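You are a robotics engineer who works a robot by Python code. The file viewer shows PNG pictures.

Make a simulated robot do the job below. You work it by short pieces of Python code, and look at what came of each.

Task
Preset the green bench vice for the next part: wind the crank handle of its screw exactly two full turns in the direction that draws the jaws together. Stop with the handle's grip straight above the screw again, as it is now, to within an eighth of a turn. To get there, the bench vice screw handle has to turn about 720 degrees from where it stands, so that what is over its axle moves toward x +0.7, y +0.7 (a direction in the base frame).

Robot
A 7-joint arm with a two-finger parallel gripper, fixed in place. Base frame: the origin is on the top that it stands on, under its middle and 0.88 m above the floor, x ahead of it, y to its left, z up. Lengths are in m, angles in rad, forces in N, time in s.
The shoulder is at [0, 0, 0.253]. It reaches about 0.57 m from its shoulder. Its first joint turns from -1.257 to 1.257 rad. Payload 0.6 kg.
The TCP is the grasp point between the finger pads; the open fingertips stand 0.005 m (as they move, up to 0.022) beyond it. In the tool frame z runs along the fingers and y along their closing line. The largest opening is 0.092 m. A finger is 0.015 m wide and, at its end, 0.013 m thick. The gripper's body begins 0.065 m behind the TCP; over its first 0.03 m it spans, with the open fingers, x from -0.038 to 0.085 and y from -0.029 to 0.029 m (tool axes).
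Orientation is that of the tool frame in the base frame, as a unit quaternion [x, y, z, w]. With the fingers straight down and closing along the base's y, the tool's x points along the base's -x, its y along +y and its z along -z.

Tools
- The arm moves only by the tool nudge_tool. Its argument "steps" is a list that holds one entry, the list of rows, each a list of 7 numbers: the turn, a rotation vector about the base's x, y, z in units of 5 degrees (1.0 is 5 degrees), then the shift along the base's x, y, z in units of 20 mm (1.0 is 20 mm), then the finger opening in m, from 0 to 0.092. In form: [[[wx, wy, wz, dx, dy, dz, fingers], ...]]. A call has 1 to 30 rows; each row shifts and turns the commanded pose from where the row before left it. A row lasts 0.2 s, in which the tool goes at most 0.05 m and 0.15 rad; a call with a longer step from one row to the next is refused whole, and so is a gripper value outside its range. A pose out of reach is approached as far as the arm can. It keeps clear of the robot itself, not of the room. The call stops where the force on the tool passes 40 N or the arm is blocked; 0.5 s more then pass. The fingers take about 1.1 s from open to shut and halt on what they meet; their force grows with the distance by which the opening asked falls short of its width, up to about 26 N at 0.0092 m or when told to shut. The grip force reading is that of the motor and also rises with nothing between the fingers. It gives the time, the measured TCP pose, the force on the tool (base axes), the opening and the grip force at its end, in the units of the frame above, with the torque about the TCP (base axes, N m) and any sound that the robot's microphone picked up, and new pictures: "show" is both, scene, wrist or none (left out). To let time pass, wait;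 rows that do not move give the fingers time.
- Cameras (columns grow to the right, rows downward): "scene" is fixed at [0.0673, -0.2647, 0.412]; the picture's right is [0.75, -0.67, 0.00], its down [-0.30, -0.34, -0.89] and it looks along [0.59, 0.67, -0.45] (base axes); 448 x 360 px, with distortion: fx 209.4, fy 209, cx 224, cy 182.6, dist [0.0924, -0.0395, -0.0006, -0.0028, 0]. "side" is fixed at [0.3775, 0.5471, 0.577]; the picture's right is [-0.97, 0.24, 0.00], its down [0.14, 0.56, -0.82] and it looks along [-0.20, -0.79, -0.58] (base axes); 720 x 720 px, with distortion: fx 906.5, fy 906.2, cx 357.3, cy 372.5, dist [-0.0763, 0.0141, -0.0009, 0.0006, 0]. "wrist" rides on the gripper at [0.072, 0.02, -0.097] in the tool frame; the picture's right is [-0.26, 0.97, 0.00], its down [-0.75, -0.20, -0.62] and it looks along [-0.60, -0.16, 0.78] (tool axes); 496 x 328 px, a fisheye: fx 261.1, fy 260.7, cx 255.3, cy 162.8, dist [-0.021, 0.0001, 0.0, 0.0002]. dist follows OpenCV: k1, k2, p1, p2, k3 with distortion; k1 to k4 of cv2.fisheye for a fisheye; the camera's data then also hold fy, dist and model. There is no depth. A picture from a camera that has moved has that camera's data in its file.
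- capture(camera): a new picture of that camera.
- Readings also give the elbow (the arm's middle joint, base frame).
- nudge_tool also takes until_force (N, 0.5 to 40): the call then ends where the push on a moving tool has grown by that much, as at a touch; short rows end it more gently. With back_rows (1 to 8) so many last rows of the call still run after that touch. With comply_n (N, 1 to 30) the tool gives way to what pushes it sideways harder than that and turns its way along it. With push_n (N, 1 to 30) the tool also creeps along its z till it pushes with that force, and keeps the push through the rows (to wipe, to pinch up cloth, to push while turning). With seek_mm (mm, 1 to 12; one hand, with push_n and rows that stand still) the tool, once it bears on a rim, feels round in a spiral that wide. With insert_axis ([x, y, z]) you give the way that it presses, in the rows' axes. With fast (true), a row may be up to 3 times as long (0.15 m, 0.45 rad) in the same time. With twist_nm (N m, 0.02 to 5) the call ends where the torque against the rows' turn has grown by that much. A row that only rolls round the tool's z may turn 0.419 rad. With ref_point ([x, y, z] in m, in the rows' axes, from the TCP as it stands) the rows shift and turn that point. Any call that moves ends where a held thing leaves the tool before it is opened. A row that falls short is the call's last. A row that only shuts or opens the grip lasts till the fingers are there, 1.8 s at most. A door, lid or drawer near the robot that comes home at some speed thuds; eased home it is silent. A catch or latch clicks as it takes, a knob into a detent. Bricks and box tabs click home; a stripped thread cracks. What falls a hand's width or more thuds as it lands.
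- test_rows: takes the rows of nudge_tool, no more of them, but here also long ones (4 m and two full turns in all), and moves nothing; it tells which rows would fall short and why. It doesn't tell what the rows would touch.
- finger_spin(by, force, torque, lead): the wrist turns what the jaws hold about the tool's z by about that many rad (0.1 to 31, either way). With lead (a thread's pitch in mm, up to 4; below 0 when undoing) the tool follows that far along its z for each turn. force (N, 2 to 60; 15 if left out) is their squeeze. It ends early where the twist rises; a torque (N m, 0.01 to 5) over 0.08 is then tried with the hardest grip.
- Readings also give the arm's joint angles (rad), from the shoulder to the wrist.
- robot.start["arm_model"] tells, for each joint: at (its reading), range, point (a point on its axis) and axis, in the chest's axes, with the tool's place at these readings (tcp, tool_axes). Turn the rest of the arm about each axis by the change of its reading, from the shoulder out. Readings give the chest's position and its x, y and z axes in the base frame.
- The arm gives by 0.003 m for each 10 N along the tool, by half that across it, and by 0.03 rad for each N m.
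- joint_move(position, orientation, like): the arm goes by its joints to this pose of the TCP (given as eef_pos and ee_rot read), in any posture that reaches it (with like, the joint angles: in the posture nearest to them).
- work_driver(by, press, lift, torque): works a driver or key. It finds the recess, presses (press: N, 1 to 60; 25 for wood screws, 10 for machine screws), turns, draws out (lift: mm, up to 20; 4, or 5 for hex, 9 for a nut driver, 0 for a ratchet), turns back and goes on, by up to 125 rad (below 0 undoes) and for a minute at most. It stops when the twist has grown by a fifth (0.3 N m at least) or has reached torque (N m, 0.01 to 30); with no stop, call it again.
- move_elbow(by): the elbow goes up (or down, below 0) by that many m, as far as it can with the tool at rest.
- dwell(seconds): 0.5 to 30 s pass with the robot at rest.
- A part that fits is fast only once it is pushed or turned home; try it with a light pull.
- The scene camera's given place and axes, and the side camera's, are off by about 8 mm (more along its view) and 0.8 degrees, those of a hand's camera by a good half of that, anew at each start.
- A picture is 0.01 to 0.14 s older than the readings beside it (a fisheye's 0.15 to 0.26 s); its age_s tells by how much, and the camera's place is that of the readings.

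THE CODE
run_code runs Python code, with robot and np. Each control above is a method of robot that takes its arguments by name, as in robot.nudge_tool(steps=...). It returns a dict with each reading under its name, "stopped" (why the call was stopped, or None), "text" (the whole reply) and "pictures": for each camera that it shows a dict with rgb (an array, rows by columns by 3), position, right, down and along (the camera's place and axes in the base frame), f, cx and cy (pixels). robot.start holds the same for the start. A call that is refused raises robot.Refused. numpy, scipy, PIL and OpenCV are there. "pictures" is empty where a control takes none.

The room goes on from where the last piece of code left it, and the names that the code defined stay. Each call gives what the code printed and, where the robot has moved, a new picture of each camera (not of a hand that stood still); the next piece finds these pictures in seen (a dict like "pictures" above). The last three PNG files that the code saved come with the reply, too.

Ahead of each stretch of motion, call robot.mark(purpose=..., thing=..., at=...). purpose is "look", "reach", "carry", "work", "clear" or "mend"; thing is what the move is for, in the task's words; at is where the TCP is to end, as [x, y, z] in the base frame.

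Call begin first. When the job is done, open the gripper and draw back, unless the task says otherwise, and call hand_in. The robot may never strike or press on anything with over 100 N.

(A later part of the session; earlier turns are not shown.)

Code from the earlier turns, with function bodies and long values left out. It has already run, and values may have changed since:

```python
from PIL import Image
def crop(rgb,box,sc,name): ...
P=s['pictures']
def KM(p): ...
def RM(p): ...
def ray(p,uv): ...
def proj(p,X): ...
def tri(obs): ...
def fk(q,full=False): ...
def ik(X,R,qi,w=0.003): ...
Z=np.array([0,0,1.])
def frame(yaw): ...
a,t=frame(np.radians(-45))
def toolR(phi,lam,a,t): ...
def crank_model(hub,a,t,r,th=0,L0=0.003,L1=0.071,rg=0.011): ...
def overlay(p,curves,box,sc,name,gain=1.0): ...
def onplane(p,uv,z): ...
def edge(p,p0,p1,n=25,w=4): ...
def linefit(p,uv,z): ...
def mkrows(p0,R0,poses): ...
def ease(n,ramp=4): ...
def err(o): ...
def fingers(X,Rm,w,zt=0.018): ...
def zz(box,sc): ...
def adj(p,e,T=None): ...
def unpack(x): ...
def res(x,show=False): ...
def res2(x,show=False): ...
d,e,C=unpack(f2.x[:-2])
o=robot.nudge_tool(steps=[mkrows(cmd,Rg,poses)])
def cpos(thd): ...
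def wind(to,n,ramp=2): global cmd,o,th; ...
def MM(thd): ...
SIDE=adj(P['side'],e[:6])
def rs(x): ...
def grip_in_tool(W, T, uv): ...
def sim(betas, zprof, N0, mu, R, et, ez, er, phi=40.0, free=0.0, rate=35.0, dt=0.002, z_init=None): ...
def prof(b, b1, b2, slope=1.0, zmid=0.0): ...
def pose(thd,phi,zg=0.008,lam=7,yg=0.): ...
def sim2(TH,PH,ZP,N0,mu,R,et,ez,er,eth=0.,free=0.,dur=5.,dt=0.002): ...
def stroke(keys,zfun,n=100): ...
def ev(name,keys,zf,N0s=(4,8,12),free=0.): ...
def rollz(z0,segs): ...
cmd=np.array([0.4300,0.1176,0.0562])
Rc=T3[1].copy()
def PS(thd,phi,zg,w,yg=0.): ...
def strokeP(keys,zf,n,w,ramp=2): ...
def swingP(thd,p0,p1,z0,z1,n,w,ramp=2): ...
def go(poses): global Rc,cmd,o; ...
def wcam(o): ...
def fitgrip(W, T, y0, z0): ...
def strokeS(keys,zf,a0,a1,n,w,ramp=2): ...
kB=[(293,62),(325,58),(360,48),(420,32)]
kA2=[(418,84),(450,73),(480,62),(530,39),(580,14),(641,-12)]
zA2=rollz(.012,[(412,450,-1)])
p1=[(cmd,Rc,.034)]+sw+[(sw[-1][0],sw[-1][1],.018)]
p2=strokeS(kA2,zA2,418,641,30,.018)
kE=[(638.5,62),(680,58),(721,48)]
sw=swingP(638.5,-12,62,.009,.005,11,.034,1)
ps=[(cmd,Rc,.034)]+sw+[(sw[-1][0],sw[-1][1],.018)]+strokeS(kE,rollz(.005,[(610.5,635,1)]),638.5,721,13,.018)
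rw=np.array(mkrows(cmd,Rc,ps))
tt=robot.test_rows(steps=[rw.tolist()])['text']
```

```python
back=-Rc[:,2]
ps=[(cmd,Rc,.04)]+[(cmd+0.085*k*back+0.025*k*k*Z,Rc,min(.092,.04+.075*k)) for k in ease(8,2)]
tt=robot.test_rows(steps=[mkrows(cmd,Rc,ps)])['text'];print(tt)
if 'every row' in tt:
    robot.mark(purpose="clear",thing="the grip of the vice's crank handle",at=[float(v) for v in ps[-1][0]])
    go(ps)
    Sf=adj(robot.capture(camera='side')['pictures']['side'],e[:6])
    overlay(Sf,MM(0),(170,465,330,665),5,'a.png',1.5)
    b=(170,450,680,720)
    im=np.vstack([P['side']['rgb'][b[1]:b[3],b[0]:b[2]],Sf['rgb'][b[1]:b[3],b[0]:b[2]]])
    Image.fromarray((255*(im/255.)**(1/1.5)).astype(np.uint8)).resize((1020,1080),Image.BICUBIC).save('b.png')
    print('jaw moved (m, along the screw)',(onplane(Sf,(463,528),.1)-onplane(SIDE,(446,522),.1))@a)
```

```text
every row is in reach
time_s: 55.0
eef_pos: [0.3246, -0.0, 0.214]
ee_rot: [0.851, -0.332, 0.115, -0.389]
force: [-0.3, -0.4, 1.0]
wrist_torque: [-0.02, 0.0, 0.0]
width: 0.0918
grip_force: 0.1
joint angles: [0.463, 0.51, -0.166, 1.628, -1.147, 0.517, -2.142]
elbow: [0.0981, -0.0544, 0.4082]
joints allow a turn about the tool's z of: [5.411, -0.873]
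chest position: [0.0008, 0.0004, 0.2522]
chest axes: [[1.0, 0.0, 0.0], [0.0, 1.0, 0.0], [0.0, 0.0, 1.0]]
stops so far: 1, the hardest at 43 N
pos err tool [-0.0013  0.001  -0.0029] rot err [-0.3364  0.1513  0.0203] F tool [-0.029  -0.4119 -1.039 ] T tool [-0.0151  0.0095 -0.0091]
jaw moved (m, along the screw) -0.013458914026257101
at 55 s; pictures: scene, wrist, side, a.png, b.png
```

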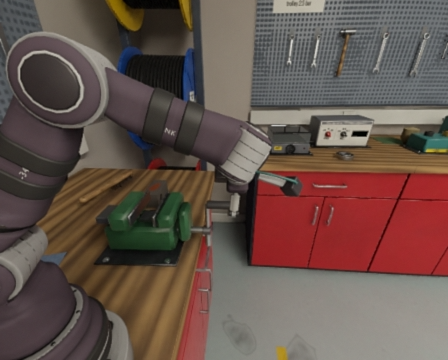

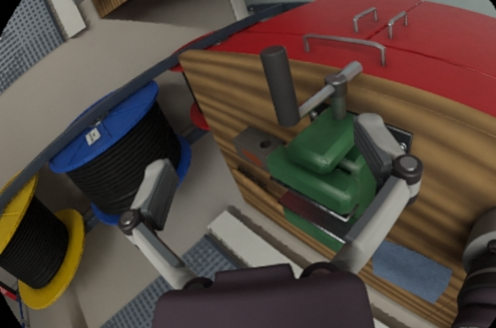

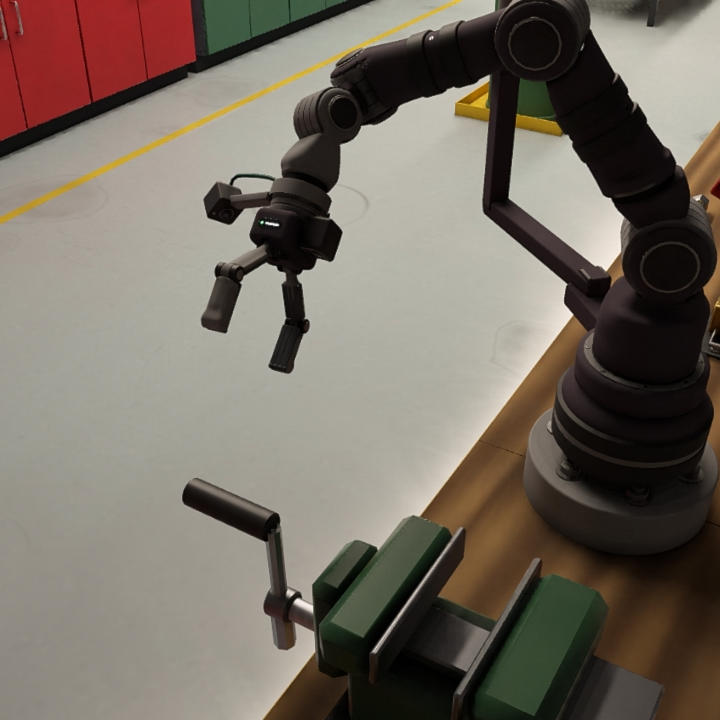

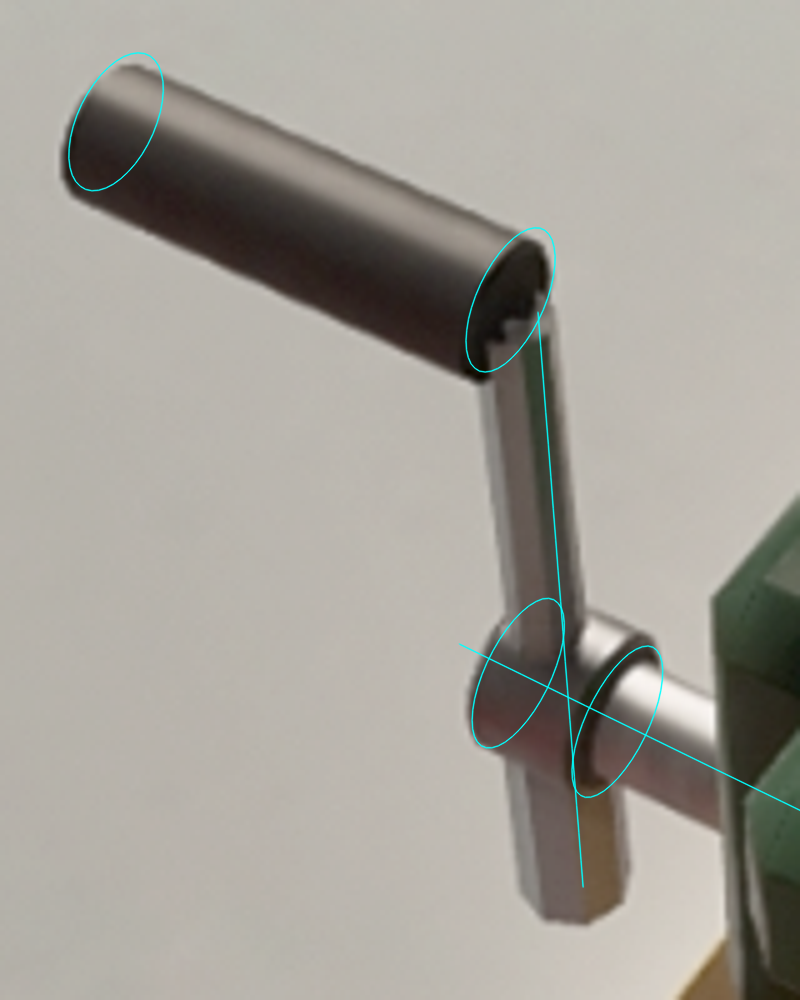

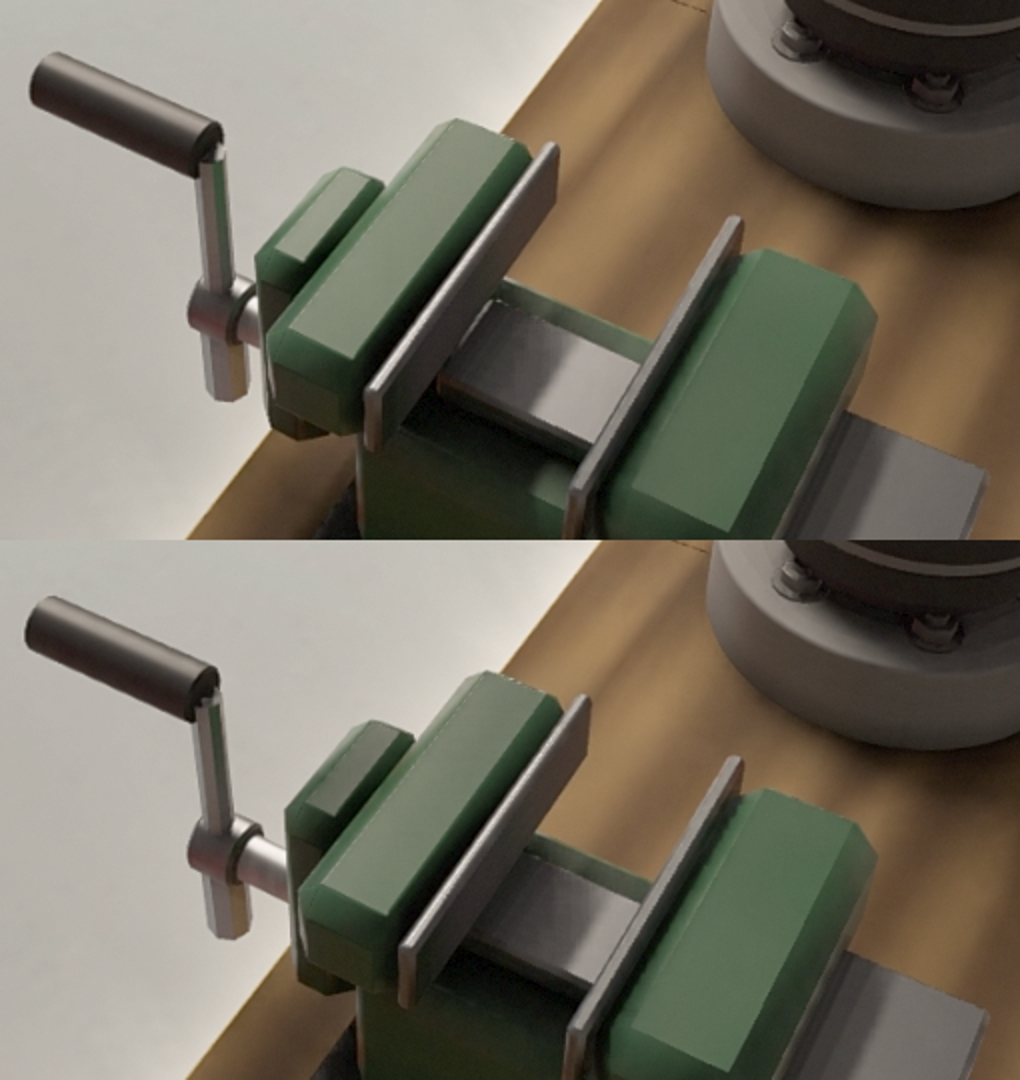

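Request:
hand_in()

```text
Handed in.
```

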